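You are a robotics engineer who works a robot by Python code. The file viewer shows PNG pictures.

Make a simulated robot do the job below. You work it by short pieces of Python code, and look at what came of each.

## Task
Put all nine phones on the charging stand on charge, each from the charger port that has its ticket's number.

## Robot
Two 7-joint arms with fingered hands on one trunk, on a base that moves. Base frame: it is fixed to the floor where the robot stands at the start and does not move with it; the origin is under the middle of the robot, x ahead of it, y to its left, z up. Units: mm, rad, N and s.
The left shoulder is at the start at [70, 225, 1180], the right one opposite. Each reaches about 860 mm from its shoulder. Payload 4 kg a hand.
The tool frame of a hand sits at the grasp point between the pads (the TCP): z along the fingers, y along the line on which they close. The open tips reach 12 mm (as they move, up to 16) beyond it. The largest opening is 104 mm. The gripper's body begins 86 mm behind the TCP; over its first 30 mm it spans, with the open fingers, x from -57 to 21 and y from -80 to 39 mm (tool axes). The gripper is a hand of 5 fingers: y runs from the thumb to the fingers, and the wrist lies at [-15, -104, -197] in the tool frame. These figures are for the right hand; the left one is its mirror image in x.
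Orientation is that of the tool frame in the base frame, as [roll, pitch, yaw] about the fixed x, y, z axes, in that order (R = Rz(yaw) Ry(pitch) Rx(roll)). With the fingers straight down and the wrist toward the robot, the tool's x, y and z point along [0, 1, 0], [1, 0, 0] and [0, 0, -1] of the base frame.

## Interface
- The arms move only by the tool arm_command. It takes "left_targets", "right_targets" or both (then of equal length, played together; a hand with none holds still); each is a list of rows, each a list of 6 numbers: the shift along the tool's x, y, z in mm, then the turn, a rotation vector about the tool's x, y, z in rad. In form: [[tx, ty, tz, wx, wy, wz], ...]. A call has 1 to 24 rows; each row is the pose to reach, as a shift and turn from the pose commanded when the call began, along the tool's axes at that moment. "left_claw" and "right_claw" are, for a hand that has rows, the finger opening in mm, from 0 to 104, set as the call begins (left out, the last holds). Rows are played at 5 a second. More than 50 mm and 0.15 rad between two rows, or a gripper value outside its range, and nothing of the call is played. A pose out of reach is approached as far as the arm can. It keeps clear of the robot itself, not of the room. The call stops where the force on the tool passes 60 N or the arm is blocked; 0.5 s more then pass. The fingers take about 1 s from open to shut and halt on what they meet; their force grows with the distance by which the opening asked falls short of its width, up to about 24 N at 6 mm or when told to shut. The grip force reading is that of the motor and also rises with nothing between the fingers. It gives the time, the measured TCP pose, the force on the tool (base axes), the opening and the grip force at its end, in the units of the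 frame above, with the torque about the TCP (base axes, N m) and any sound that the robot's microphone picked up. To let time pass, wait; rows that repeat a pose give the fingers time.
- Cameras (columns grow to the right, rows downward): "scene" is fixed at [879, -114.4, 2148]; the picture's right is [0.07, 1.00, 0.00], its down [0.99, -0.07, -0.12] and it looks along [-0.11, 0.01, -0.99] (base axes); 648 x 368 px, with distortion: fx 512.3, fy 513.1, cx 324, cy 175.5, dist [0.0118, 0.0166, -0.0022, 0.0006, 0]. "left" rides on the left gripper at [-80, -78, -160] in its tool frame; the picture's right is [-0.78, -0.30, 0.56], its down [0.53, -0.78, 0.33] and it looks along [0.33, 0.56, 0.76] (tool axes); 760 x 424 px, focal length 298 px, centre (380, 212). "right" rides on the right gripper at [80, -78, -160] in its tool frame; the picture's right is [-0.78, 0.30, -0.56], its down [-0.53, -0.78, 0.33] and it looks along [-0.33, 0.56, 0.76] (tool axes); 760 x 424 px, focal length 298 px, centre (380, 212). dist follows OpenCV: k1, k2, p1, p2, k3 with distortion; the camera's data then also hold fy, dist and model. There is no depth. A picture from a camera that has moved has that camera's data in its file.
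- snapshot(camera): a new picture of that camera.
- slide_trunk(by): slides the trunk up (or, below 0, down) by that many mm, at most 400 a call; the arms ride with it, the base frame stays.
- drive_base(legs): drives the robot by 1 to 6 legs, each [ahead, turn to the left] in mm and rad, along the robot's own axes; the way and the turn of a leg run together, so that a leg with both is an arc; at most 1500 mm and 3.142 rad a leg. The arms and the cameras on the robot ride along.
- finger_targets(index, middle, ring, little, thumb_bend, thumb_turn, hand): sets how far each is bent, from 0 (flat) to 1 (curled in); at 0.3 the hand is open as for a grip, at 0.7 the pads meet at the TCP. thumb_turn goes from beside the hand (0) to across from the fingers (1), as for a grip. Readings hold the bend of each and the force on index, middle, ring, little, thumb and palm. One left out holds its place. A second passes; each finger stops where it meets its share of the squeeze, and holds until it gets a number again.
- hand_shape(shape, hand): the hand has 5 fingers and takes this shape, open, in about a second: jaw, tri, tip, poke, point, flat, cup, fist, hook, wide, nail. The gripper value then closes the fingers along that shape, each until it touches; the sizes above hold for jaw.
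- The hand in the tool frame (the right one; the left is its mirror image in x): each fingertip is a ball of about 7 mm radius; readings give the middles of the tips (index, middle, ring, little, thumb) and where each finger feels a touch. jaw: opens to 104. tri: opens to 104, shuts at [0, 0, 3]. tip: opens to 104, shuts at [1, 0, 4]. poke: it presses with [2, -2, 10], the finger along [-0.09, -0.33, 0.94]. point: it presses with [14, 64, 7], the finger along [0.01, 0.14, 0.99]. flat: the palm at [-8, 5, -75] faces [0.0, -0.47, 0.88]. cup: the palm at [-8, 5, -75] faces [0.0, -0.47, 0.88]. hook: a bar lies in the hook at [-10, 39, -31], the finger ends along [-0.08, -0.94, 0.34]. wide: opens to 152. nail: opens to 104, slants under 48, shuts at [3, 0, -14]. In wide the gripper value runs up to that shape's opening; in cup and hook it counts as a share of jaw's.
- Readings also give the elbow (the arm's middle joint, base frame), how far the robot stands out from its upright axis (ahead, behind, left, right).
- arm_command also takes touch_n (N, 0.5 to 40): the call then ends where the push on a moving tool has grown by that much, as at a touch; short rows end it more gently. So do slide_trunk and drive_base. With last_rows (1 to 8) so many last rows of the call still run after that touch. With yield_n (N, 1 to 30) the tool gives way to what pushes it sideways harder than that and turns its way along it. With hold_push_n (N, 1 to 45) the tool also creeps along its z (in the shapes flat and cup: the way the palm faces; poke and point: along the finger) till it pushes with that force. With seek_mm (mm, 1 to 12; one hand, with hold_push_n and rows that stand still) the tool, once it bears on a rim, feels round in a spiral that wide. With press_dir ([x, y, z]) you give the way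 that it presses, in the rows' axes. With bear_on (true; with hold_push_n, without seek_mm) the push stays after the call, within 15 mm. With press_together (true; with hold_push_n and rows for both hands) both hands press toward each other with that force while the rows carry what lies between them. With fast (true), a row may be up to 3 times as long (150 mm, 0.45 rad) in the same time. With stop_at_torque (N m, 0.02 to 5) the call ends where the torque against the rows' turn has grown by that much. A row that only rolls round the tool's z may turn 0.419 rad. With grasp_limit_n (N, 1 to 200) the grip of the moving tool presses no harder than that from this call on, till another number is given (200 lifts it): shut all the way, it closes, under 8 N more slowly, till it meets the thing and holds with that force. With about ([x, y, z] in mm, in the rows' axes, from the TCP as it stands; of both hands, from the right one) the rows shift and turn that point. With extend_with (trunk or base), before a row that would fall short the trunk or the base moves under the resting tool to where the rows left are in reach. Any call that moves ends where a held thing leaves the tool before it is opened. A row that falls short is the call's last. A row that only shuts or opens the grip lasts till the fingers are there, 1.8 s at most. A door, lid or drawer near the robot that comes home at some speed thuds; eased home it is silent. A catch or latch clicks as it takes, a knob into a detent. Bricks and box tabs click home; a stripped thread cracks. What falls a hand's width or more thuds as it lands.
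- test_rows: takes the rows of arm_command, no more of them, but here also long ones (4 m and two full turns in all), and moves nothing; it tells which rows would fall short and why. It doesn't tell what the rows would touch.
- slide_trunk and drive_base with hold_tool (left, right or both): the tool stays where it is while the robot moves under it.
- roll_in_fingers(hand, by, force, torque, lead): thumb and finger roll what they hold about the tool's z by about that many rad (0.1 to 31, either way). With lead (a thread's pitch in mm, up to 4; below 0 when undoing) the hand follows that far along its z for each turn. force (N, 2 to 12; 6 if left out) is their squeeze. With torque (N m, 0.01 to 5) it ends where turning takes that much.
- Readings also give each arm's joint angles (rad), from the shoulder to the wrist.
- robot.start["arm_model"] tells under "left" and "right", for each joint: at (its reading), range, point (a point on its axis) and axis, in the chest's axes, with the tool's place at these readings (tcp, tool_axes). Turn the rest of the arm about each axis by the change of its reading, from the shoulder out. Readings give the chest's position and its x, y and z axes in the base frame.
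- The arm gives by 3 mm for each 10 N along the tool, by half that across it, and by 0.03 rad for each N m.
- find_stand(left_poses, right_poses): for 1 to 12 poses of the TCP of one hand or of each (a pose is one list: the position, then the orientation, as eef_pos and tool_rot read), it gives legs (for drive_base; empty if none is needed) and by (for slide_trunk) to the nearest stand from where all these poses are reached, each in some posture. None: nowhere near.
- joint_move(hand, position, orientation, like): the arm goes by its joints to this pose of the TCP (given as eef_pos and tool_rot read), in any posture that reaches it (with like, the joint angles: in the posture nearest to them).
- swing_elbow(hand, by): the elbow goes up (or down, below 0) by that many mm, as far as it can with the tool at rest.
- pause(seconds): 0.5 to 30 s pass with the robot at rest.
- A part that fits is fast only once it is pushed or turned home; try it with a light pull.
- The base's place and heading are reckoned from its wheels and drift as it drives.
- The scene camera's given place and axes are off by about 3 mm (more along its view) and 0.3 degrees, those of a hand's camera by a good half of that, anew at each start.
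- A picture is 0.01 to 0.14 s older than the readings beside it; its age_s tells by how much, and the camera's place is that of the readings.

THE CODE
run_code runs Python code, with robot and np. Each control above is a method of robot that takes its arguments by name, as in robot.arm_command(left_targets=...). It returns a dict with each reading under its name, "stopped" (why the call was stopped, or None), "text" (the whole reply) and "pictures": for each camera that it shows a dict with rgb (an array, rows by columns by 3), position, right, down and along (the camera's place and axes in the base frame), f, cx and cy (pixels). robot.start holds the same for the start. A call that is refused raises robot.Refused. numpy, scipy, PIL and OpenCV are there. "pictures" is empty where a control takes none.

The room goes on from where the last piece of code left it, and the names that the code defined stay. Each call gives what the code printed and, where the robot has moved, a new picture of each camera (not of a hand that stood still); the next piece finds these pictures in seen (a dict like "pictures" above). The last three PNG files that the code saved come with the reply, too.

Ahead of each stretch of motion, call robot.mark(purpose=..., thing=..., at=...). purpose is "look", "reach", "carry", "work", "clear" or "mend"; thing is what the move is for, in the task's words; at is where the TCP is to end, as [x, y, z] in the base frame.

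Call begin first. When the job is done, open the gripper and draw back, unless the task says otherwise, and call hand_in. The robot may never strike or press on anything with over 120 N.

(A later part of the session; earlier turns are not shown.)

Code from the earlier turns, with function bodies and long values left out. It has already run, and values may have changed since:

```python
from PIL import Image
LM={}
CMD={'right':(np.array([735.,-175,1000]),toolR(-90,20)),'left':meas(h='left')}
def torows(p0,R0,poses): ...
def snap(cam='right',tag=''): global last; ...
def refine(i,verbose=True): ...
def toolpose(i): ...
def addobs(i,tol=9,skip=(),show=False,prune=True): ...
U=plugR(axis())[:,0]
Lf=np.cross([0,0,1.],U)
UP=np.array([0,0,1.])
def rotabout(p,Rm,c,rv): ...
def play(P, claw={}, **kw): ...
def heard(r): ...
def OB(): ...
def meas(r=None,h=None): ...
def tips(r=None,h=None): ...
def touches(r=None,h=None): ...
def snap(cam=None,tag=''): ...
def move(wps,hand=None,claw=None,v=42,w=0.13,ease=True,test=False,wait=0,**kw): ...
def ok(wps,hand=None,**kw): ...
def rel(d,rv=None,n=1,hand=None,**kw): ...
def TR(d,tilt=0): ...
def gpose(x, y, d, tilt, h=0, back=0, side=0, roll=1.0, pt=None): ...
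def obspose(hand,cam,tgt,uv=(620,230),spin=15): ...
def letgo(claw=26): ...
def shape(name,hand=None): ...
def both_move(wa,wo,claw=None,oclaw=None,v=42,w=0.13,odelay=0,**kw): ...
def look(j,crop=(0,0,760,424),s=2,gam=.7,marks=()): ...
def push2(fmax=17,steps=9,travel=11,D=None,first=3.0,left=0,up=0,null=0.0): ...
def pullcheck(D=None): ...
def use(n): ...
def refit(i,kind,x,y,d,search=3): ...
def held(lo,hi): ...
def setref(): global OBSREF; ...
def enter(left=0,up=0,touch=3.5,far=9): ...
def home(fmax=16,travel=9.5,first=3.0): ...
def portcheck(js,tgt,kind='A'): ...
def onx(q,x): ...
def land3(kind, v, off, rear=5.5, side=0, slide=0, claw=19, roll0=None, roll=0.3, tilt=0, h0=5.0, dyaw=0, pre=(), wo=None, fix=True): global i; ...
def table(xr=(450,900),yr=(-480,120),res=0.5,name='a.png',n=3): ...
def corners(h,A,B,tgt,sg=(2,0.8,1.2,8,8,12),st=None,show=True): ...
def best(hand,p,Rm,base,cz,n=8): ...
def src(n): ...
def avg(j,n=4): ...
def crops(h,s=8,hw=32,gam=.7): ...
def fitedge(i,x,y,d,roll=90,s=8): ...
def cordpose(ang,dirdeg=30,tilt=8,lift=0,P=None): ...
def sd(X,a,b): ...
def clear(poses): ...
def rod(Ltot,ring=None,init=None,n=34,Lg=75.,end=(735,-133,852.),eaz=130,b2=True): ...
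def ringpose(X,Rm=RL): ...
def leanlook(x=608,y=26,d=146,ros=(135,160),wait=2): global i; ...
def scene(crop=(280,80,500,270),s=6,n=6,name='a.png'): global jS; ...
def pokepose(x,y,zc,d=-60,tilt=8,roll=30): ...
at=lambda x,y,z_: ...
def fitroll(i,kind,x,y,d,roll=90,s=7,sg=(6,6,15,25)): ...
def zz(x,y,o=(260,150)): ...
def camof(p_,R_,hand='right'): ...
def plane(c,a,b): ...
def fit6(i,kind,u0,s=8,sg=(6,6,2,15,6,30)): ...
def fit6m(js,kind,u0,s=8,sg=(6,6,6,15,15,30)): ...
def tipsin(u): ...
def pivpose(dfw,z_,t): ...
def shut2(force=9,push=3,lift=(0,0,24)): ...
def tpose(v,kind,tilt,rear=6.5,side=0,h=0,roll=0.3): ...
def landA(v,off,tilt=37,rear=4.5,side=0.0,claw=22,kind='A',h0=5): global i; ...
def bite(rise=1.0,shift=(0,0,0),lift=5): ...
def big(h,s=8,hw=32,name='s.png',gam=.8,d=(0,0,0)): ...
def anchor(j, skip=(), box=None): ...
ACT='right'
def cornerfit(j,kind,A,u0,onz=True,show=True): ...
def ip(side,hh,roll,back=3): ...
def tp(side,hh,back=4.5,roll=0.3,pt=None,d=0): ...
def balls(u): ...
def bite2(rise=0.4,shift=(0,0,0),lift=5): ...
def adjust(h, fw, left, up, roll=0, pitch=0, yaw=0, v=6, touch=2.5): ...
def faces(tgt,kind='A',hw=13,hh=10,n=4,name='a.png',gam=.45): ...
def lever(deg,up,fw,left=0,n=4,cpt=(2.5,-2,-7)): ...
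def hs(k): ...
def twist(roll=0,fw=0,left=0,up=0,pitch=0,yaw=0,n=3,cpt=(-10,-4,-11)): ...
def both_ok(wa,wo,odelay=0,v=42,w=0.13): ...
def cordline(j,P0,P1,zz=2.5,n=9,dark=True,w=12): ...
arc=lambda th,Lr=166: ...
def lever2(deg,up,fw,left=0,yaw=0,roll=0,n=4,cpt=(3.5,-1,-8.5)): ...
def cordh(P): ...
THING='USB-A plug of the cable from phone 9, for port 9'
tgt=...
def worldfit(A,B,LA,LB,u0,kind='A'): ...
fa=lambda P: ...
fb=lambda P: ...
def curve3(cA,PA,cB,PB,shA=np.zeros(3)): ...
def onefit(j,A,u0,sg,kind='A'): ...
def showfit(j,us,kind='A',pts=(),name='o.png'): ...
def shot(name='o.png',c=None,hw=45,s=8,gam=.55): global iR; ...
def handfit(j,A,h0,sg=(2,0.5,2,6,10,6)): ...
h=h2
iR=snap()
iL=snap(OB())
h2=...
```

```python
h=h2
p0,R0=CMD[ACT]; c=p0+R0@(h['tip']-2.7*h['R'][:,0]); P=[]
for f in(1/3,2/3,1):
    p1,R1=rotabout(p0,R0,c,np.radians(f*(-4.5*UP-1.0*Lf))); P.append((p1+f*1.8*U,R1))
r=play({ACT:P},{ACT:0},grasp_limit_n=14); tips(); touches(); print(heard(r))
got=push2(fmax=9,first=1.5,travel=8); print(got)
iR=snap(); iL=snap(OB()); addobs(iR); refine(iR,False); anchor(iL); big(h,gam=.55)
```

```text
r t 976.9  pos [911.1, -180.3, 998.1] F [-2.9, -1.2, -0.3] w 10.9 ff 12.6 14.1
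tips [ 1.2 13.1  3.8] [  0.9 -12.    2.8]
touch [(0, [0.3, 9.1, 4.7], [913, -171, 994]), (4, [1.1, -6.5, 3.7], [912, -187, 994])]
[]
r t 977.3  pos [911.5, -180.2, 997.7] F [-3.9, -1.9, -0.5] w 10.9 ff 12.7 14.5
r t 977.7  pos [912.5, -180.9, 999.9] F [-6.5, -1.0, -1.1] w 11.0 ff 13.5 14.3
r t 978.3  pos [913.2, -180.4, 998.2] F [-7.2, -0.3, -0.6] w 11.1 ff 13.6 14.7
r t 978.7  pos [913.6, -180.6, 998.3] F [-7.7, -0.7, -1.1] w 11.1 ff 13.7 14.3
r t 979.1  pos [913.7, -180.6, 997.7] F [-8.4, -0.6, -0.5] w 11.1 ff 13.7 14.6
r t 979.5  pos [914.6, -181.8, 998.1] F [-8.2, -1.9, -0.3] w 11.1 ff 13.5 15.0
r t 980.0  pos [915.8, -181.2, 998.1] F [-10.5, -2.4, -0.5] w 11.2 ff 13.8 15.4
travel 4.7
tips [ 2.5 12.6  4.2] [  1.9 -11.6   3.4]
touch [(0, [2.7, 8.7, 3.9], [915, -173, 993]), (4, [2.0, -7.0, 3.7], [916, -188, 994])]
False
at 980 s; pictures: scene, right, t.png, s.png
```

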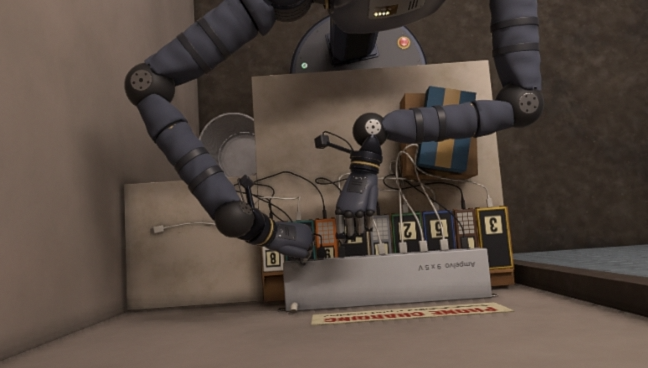

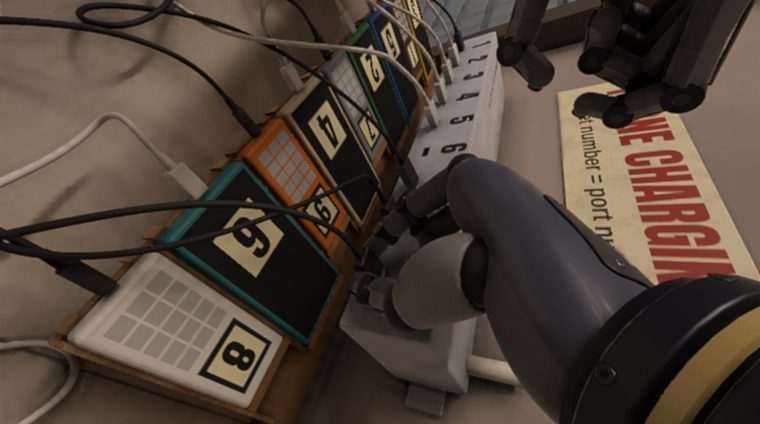

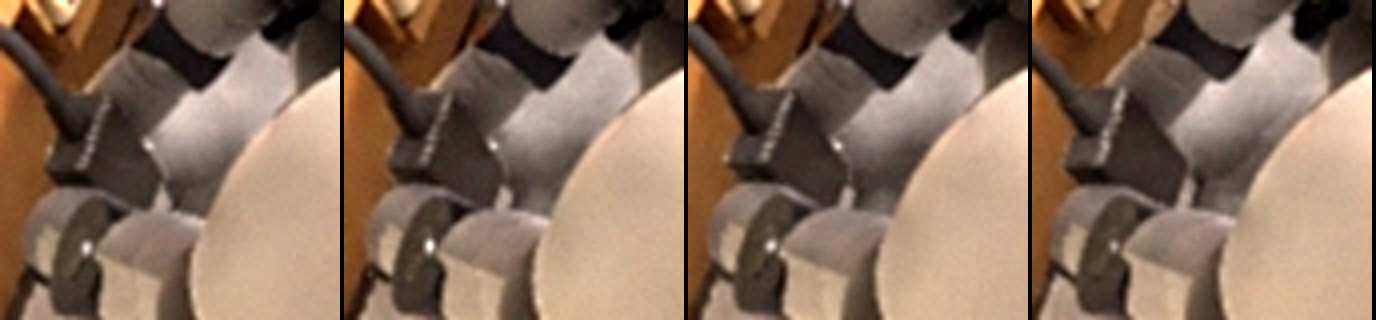

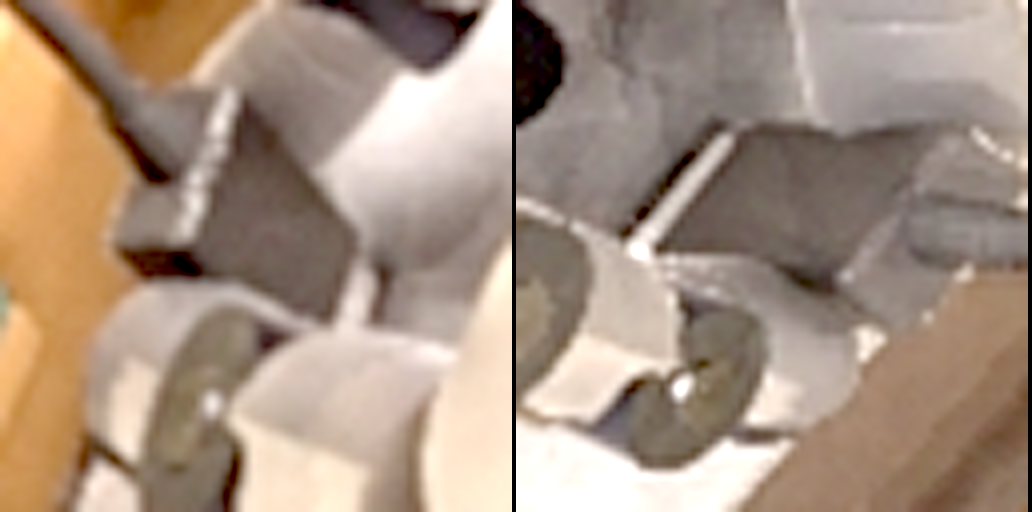

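```python
h2=corners(h,{'RL':(228,92),'RR':(180,238),'RRb':(112,238),'FL':(360,245)},{'RR':(960,130),'RL':(840,283),'RLb':(905,335,1.5),'FR':(742,122),'FL':(652,250,2)},tgt,sg=(2,0.8,1.2,12,14,12),st=2.2)
print(toolpose(iR)[0],meas()[0],CMD['right'][0],last['right_wrist_torque']); faces(tgt,'A')
```

```text
corners [-0.44  2.67  9.19 -2.19  3.85 -3.62] tool shift [ 0.45 -4.55  0.64] tip [-18.71   1.9   17.77] res 1.1
tip vs socket (in,left,up) [ 9.2 -1.6 -2.3] roll,pitch-up,yaw [-3.4  4.3  0.4]
[ 916.94 -184.41  998.47] [ 915.8 -181.2  998.1] [ 920.38 -180.93  998.03] [0.02, 0.04, -0.06]
at 980 s; pictures: o.png, a.png
```

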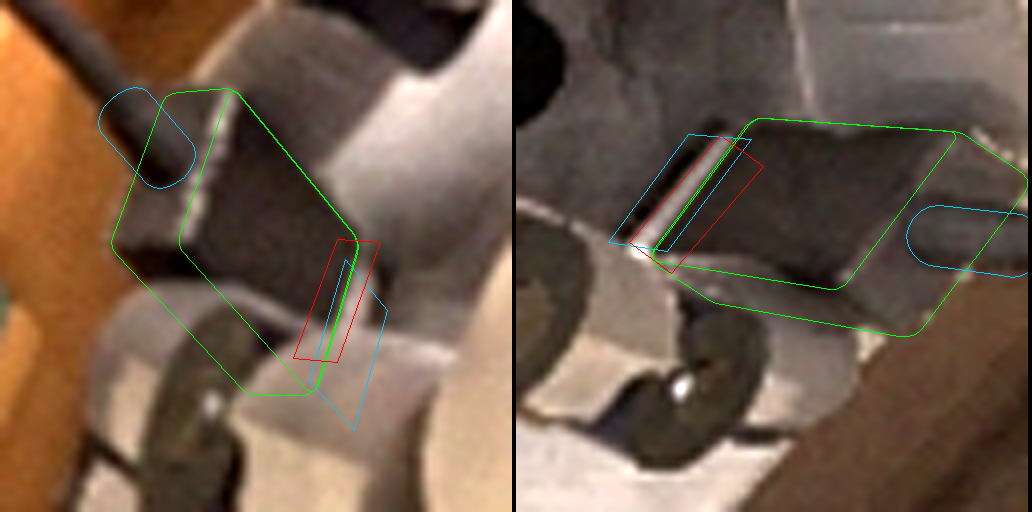

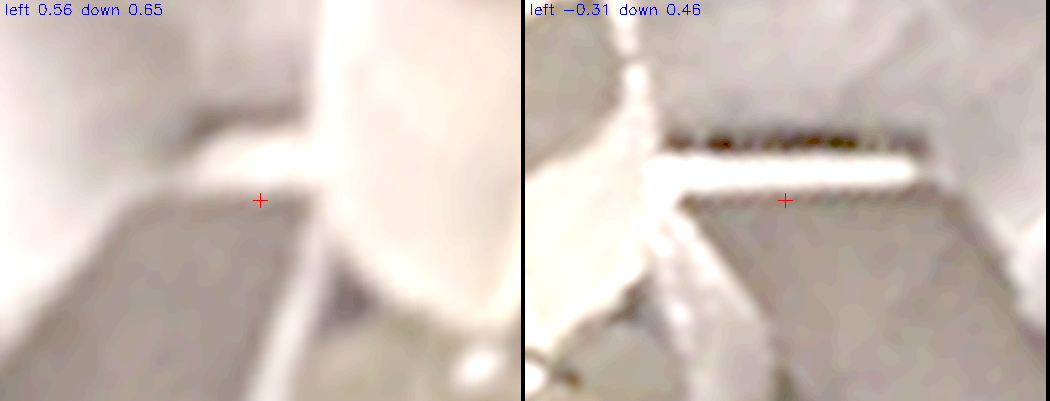

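```python
p0,R0=CMD[ACT]; c=p0+R0@np.array([0,1,4.]); P=[]
for f in(1/3,2/3,1):
    p1,R1=rotabout(p0,R0,c,np.radians(f*(3*U+2.0*Lf))); P.append((p1+f*(0.6*U+1.5*UP-0.6*Lf),R1))
r=play({ACT:P},{ACT:0},grasp_limit_n=19); tips(); touches(); print(heard(r))
got=bool(heard(r)) or push2(fmax=13,first=1.5,travel=6); print(got)
iR=snap(); iL=snap(OB()); addobs(iR); refine(iR,False); anchor(iL); big(h,gam=.55); faces(tgt,'A')
```

```text
r t 981.0  pos [918.5, -181.8, 1000.1] F [-9.5, -0.7, -1.3] w 11.4 ff 18.3 20.0
tips [ 1.6 11.8  3.2] [  1.9 -11.6   3.4]
touch [(0, [1.8, 8.1, 2.9], [918, -174, 997]), (4, [2.7, -7.5, 2.2], [917, -189, 996])]
[]
r t 981.4  pos [919.9, -181.8, 999.8] F [-9.2, -1.3, -1.4] w 11.4 ff 18.5 19.8
['heard: snap'] in 1.4
travel 1.4
tips [ 1.6 11.8  3.2] [  1.9 -11.6   3.4]
touch [(0, [2.4, 9.6, 3.1], [919, -172, 996]), (4, [2.5, -8.0, 2.7], [919, -190, 996])]
True
at 981 s; pictures: scene, right, t.png, s.png, a.png
```

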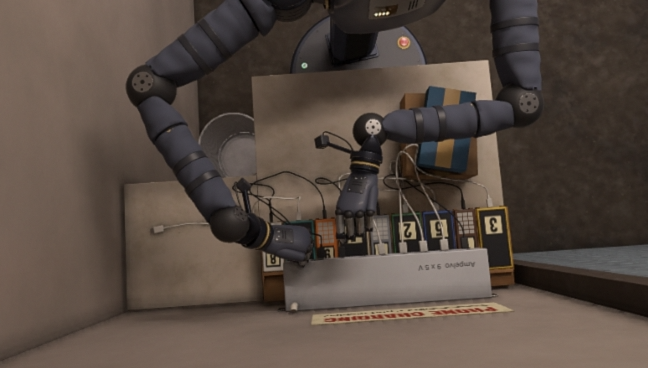

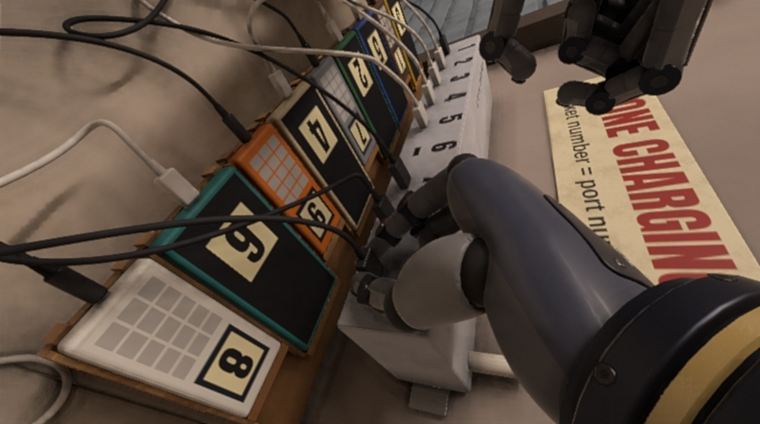

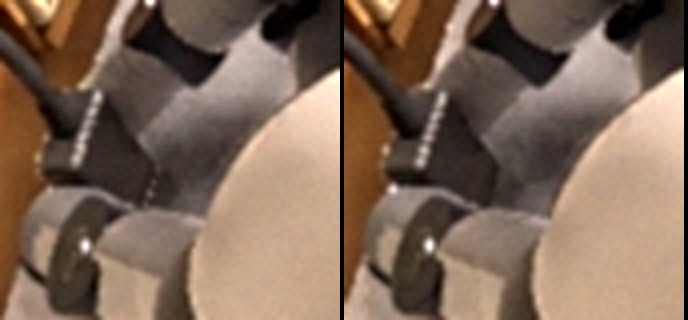

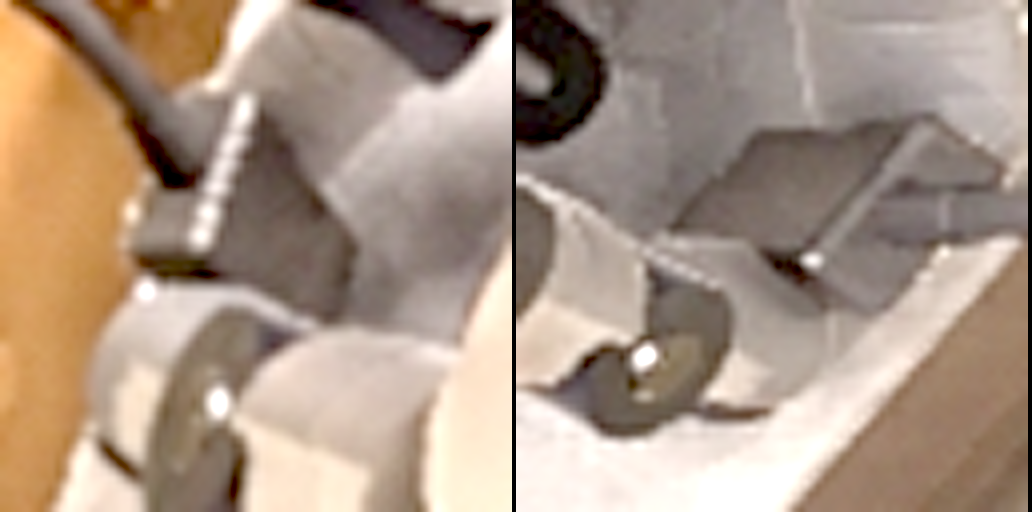

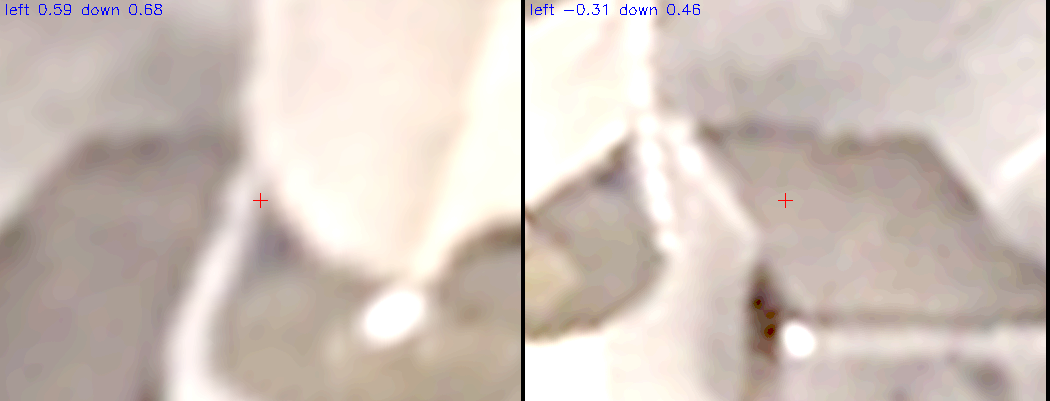

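```python
print(THING)
r=pullcheck()
iR=snap(); iL=snap(OB()); addobs(iR); refine(iR,False); anchor(iL); faces(tgt,'A')
```

```text
USB-A plug of the cable from phone 9, for port 9
r t 982.5  pos [917.7, -182.6, 999.9] F [0.5, -2.2, -0.3] w 11.2 ff 17.3 19.6
r t 983.0  pos [917.4, -182.5, 999.7] F [0.8, -2.0, -0.3] w 11.2 ff 16.9 19.3
r t 983.6  pos [916.3, -182.4, 998.9] F [4.3, -2.0, -1.4] w 11.0 ff 17.2 18.9
pull 4.3 []
at 984 s; pictures: scene, a.png
```

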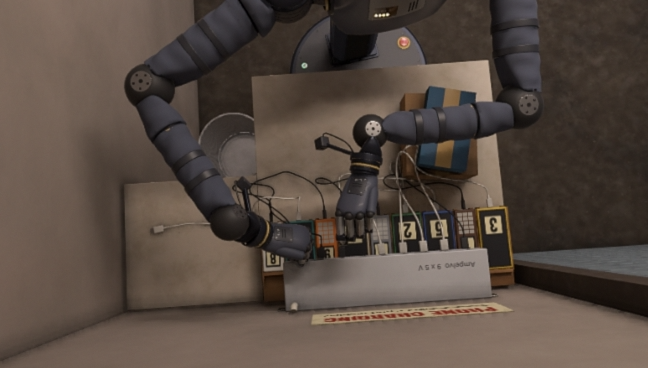

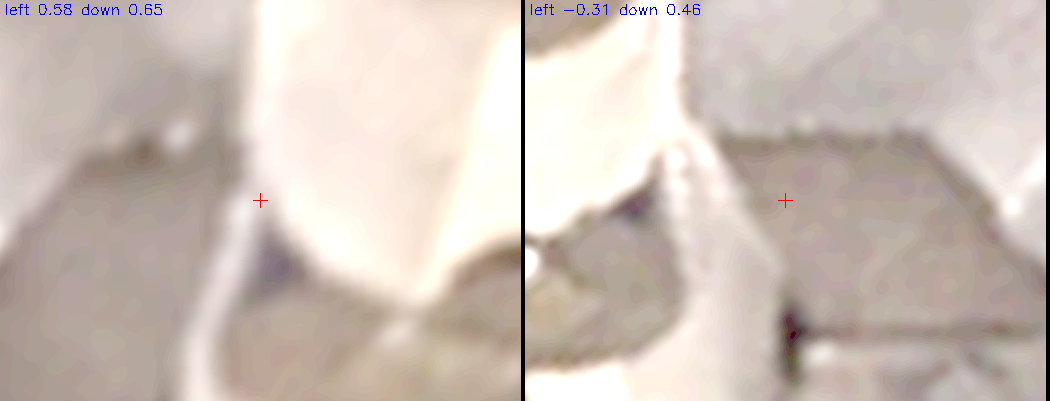

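```python
robot.mark(purpose='work',thing=THING,at=(meas()[0]+[2,0,0]).round(0).tolist())
r=rel(4.2*U+0.5*UP-0.4*Lf); print(heard(r))
r=letgo(22); use('p9'); touches()
iR=snap(); iL=snap(OB()); addobs(iR); refine(iR,False); anchor(iL); faces(tgt,'A'); big(h,gam=.55)
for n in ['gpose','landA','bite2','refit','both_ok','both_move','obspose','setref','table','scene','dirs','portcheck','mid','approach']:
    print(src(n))
```

```text
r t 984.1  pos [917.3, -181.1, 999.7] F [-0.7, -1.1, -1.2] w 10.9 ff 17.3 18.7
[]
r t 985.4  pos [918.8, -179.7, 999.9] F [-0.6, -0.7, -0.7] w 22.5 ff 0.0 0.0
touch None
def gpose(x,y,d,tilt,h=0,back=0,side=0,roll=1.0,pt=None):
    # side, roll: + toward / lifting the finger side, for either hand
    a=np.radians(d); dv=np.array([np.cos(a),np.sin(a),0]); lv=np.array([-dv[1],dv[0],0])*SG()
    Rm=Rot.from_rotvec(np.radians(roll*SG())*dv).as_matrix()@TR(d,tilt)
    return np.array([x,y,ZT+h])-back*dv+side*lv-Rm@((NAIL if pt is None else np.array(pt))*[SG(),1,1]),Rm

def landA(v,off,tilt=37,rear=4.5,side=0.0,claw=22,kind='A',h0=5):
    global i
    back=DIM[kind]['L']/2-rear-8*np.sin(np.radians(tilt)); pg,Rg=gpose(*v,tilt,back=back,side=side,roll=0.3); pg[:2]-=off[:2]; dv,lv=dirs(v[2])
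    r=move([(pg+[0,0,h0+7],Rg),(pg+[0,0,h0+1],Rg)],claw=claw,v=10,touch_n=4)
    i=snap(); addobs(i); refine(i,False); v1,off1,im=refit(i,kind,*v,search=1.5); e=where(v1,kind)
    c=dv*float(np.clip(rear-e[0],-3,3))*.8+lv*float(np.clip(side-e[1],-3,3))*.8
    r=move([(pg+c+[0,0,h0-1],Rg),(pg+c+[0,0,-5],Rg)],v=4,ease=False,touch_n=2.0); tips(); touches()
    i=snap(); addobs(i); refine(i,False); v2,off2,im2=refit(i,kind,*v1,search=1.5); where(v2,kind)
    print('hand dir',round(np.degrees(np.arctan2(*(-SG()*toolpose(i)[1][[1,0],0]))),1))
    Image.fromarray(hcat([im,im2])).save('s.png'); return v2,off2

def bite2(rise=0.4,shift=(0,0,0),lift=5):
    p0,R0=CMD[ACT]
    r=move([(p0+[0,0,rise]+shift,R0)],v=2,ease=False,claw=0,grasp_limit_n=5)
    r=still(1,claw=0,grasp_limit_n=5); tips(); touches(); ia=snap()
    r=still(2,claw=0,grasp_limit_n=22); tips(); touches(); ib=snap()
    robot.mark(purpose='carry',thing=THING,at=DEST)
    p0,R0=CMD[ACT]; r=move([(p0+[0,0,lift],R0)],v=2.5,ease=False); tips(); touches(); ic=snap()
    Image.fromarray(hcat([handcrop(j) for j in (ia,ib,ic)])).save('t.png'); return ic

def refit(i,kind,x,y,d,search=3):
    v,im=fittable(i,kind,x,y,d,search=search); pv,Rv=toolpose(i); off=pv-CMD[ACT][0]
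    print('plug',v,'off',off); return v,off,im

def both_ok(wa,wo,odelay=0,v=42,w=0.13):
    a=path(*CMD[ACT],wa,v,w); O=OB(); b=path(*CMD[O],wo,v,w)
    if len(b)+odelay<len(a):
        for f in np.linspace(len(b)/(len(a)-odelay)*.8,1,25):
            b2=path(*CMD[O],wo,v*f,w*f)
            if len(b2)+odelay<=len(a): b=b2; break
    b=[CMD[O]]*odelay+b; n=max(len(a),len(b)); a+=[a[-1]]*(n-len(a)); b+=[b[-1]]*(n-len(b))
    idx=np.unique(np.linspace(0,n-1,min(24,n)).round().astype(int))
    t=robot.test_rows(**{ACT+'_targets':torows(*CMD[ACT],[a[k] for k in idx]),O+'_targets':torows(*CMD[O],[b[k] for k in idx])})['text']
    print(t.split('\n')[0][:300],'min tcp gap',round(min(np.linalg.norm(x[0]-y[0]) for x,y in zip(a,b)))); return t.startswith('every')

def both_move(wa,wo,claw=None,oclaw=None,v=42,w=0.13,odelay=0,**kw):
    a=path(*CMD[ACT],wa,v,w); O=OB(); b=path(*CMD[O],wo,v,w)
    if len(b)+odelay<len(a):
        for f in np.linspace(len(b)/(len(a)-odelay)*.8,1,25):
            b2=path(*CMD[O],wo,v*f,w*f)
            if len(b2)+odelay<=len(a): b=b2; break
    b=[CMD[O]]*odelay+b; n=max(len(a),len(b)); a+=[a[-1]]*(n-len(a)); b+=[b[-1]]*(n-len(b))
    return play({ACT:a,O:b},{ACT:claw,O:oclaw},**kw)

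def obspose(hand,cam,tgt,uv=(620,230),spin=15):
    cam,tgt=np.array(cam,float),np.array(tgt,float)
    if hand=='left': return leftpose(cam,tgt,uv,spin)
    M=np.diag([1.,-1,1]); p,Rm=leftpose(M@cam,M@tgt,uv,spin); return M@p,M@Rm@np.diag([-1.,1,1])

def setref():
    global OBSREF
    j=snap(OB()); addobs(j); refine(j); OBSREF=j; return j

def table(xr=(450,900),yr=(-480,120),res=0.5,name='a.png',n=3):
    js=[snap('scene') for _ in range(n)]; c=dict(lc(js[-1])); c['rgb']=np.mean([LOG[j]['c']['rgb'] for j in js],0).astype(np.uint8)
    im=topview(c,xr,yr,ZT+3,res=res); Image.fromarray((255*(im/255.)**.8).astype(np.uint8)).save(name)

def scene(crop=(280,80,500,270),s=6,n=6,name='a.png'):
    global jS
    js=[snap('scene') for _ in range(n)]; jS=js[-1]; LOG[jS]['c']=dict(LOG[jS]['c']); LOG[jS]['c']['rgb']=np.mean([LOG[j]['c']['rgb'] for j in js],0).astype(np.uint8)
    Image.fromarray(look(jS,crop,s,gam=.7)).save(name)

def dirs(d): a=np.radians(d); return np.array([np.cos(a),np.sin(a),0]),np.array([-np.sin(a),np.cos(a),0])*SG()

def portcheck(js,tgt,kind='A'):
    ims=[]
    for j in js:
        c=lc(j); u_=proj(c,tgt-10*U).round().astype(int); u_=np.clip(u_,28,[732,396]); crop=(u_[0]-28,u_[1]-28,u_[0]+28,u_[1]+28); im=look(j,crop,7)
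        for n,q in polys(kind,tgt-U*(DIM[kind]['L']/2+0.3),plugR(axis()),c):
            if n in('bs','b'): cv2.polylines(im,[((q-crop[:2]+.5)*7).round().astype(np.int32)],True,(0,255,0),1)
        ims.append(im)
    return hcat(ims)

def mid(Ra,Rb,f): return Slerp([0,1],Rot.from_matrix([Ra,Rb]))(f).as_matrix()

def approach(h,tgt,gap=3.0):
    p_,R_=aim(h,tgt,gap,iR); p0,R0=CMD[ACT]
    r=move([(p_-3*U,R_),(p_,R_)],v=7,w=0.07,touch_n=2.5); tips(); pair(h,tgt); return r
at 985 s; pictures: scene, right, a.png, s.png
```

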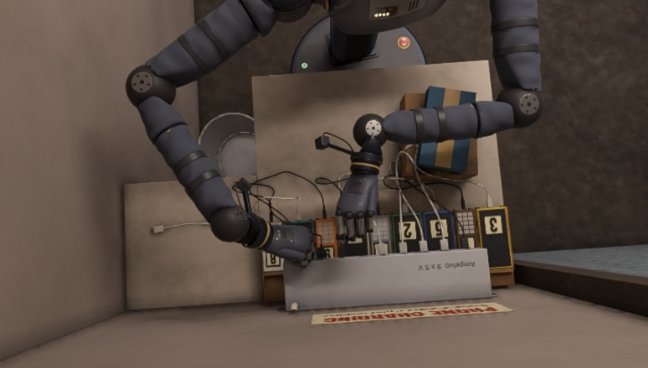

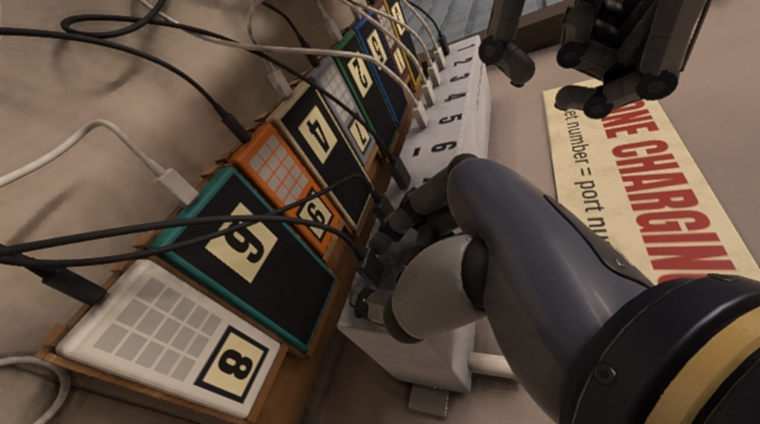

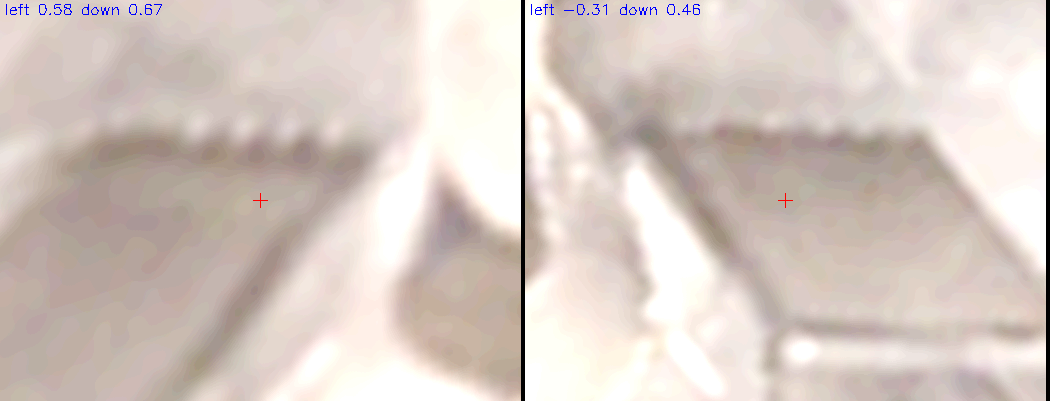

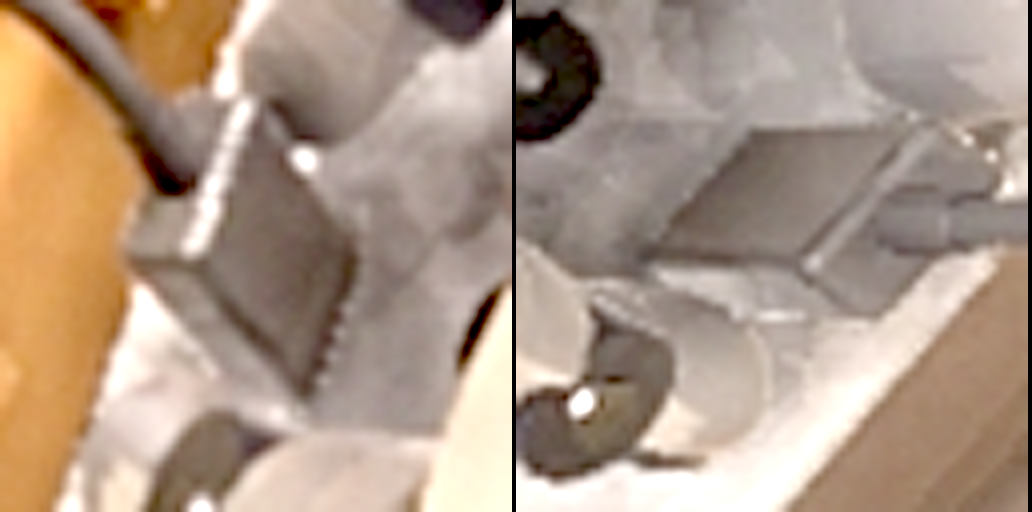

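```python
table(xr=(640,1040),yr=(-640,40),res=0.5,name='a.png',n=6)
scene(crop=(110,150,400,320),s=5,name='b.png')
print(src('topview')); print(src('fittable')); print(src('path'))
```

```text
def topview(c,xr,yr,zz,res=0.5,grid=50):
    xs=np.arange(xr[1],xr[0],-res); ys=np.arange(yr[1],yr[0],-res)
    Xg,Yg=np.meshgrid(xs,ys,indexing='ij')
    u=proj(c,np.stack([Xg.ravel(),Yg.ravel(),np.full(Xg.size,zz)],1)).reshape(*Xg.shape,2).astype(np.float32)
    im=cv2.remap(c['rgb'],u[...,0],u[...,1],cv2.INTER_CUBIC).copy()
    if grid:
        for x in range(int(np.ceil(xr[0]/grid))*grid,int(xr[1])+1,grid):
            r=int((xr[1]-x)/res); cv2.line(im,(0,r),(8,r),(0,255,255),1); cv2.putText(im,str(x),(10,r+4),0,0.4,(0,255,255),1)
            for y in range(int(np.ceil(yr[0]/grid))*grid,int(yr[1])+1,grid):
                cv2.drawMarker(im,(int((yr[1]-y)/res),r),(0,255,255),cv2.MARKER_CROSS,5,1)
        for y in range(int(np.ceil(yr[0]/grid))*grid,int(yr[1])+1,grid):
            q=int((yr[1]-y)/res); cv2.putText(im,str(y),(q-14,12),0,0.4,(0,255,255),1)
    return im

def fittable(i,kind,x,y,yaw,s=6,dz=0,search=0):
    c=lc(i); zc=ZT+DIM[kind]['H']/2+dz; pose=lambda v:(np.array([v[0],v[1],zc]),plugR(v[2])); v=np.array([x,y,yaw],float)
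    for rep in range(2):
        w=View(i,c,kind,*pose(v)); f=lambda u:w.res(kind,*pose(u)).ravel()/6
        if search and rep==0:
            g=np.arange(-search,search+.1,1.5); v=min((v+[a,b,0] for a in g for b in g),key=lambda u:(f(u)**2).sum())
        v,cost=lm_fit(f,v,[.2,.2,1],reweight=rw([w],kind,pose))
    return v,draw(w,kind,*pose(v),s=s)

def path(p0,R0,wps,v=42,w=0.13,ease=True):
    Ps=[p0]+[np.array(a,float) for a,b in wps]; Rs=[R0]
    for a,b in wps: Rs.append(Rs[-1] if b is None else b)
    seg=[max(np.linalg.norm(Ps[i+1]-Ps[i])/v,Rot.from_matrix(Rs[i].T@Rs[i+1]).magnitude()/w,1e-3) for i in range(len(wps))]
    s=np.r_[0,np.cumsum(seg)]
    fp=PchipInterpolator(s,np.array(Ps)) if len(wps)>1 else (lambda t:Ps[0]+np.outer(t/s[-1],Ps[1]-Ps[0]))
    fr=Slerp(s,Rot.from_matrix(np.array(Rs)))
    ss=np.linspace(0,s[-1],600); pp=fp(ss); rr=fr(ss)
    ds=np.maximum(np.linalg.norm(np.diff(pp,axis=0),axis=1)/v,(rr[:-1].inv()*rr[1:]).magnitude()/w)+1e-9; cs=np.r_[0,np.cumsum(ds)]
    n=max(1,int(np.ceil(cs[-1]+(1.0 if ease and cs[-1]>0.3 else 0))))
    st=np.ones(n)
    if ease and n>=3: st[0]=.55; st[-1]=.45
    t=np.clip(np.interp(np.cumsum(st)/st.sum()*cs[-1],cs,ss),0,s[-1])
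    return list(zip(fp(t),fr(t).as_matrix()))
at 985 s; pictures: a.png, b.png
```

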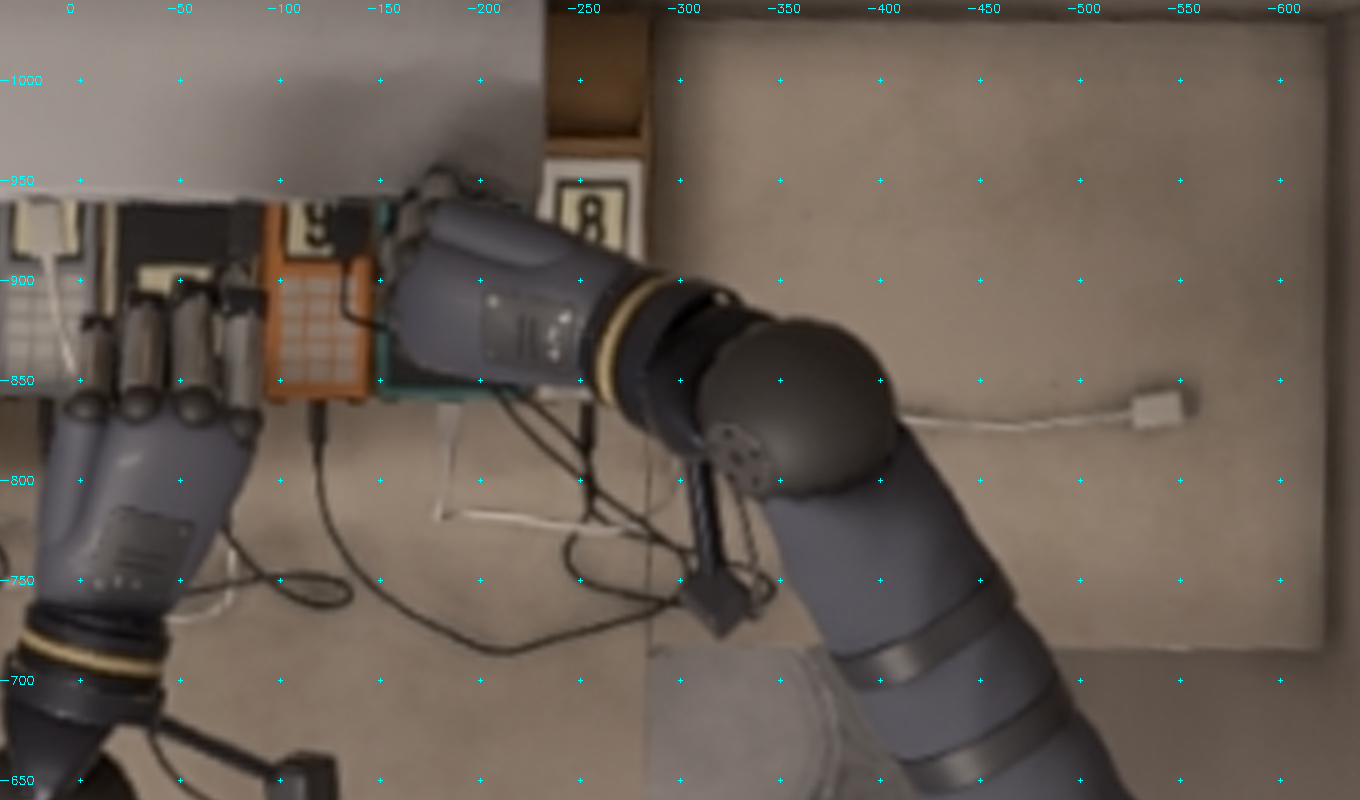

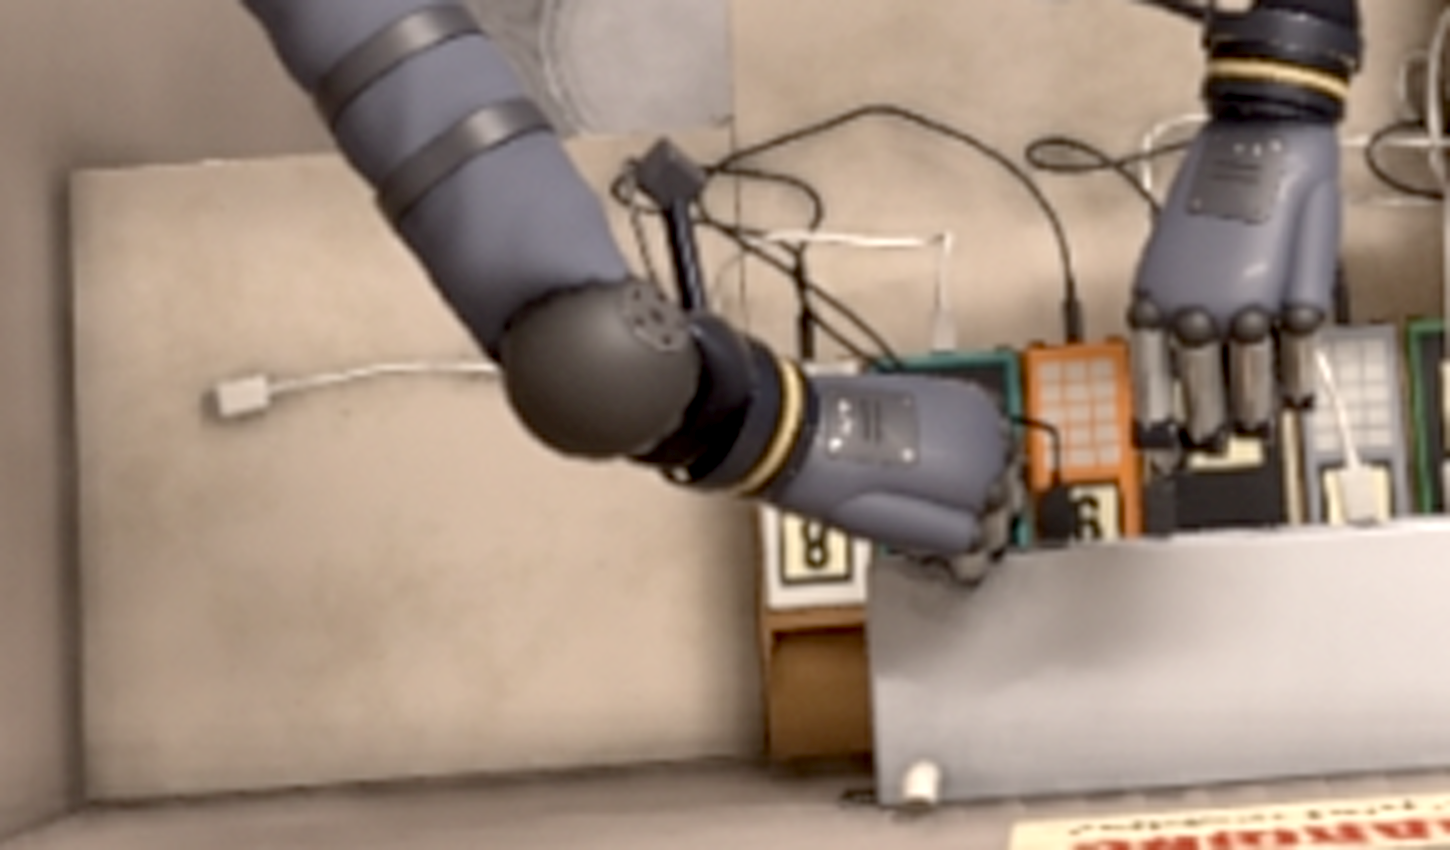

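```python
WHITE=True; tgt=LM['p6']; THING="USB-A plug of the cable from phone 6, for port 6"; DEST=(tgt-[25,0,5]).round(0).tolist()
po,Ro=obspose('left',(705,tgt[1]+68,1100),tgt+[-16,0,0]); print(po)
p0,R0=CMD['right']; ph,Rh=gpose(836,-539,-83,39,h=32,back=2)
pm=np.array([868,-250,1062.]); Rm_=TR(-14,33)
wa=[(p0+[-9,0,26],R0),(pm,Rm_)]; wo=[(po,Ro)]
wb=[(np.array([845,-400,1010.]),TR(-52,37)),(ph+[0,8,35],TR(-80,39)),(ph,Rh)]
print(both_ok(wa,wo), ok(wa+wb))
print(robot.test_rows(right_targets=torows(*CMD['right'],[(pm,Rm_),wb[0],wb[1],wb[2],gpose(836,-539,-83,39,h=0,back=2)]))['text'])
```

```text
[ 895.42   68.7  1097.35]
every row is in reach min tcp gap 155
True True
every row is in reach
right fingertips at the last pose, as now bent (base frame): [[856.0, -543.0, 843.0], [831.0, -518.0, 891.0], [829.0, -527.0, 908.0], [828.0, -532.0, 920.0], [821.0, -547.0, 844.0]]
at 985 s; pictures: scene
```

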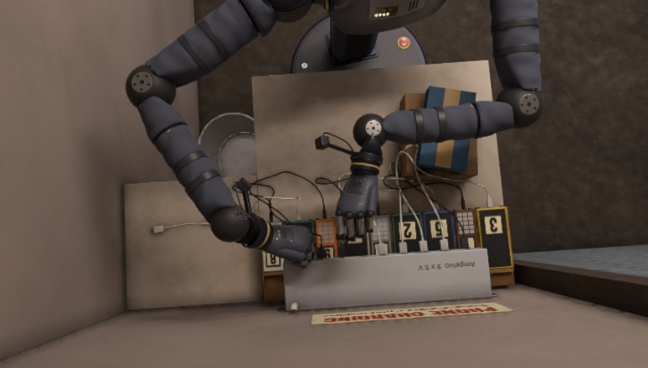

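```python
robot.mark(purpose='clear',thing="phone 9's USB-A plug",at=pm.round(0).tolist())
r=both_move(wa,wo,v=32,w=0.11); touches()
robot.mark(purpose='reach',thing=THING,at=[836,-539,850])
shape('nail'); print(last['left_elbow'],last['right_elbow'])
j1=snap('right'); avg(j1,3); addobs(j1); refine(j1); jo=setref()
Image.fromarray(look(j1,s=2,gam=.6)).save('a.png'); table(xr=(640,1040),yr=(-640,40),res=0.5,name='b.png',n=4)
```

```text
r t 987.1  pos [867.5, -249.0, 1060.9] F [0.2, -0.2, 0.3] w 23.5 ff 0.0 0.0
l t 987.1  pos [895.5, 67.3, 1099.0] F [0.6, 0.3, -0.6] w 16.4 ff 0.0 0.1
touch None
r t 988.0  pos [867.6, -248.5, 1060.8] F [-0.1, 0.1, -0.5] w 92.3 ff 0.0 0.0
[615.2, 427.6, 1116.2] [486.0, -482.1, 1184.4]
diff 3.16
pic 1425 ['p6', 't8', 't4'] shift [ 1.3  2.1 -0.1] rot [ 0.1  0.6 -2. ] rms 0.22
pic 1428 ['p6', 't7'] shift [1.3 2.6 0.4] rot [-0.  -0.3  1.2] rms 0.18
at 988 s; pictures: scene, right, left, a.png, b.png
```

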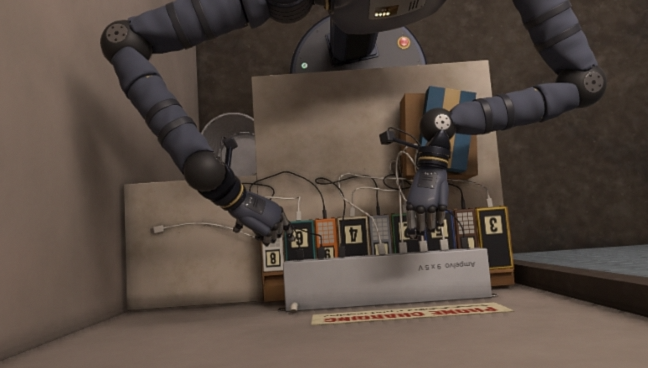

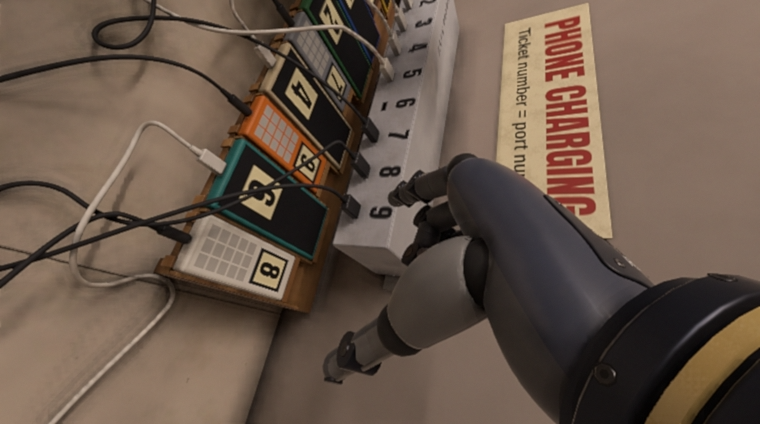

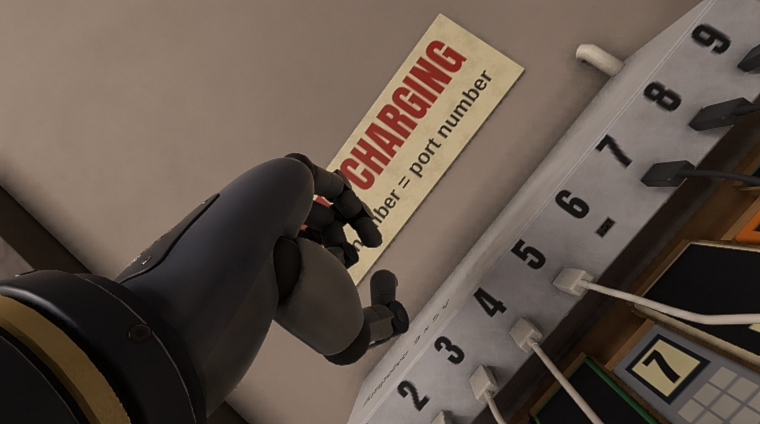

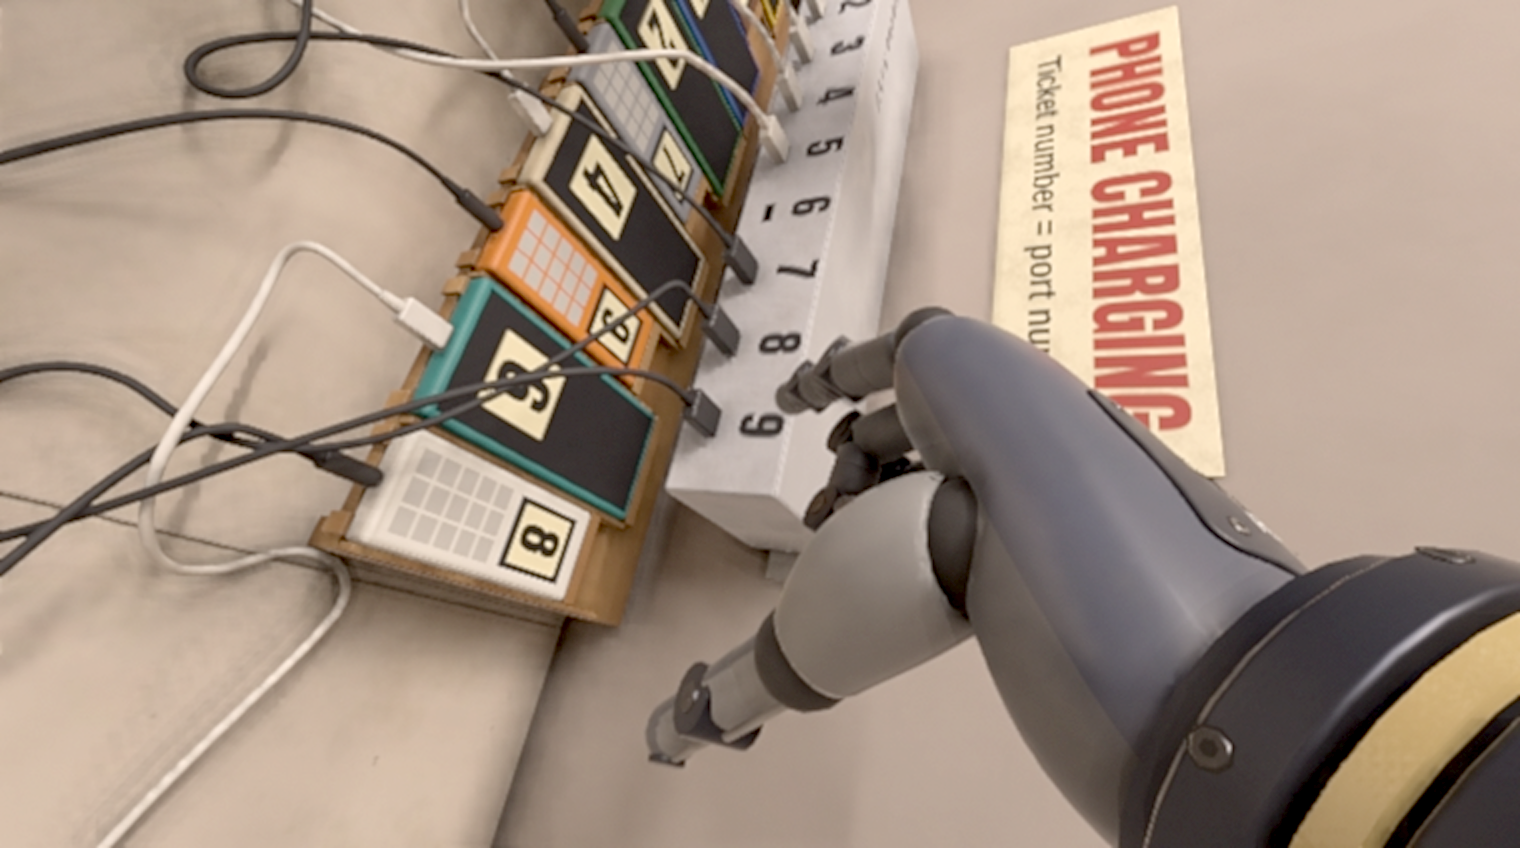

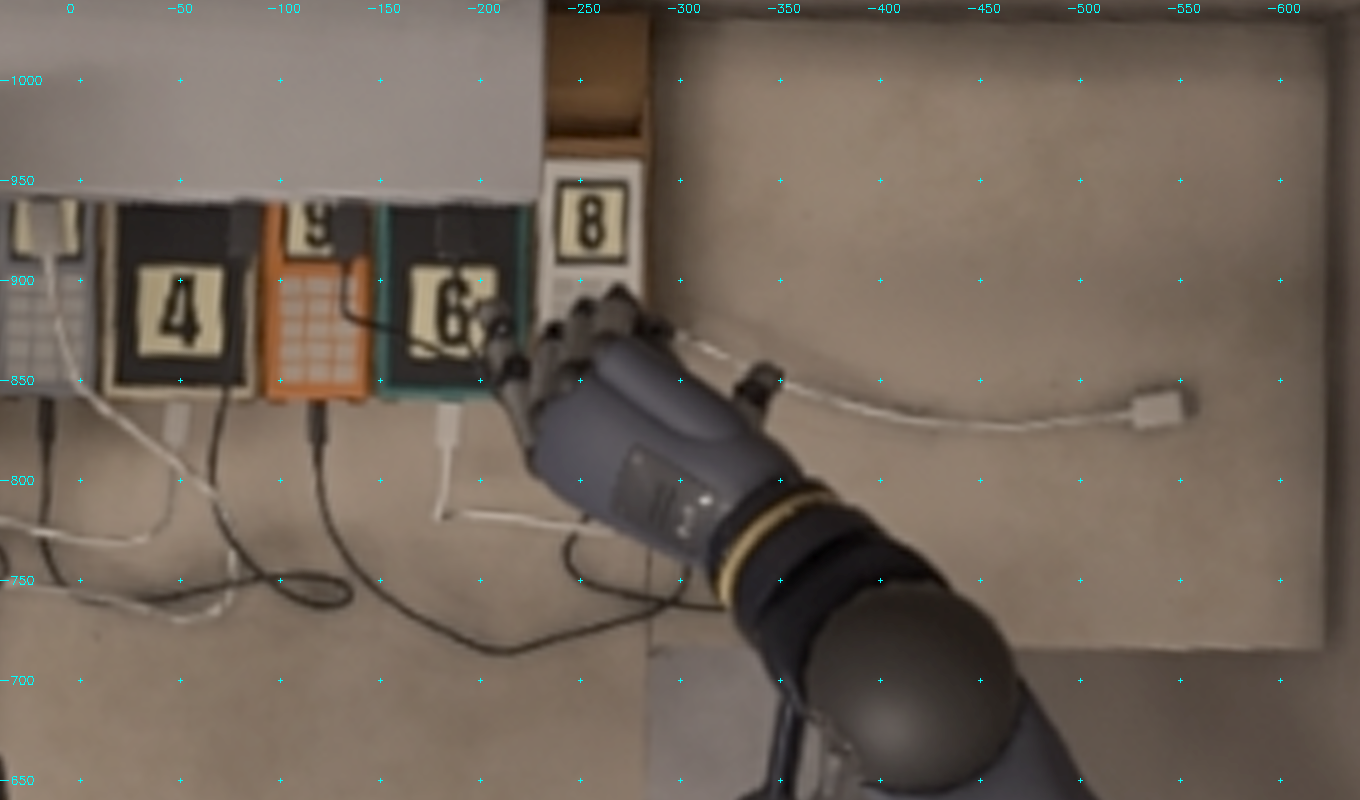

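```python
r=move(wb,claw=27,v=40); print(last['right_elbow'])
i=snap(); avg(i,3); addobs(i); refine(i,True); v,off,im=refit(i,'A',836,-539,-83,search=6)
Image.fromarray(im).save('s.png')
```

```text
r t 991.2  pos [835.8, -541.7, 878.5] F [0.2, -0.3, 0.4] w 27.3 ff 0.0 0.0
[442.3, -490.5, 1172.8]
diff 9.31
plug [ 833.3  -536.69  -82.48] off [-2.41  1.46 -1.94]
at 991 s; pictures: scene, right, s.png
```

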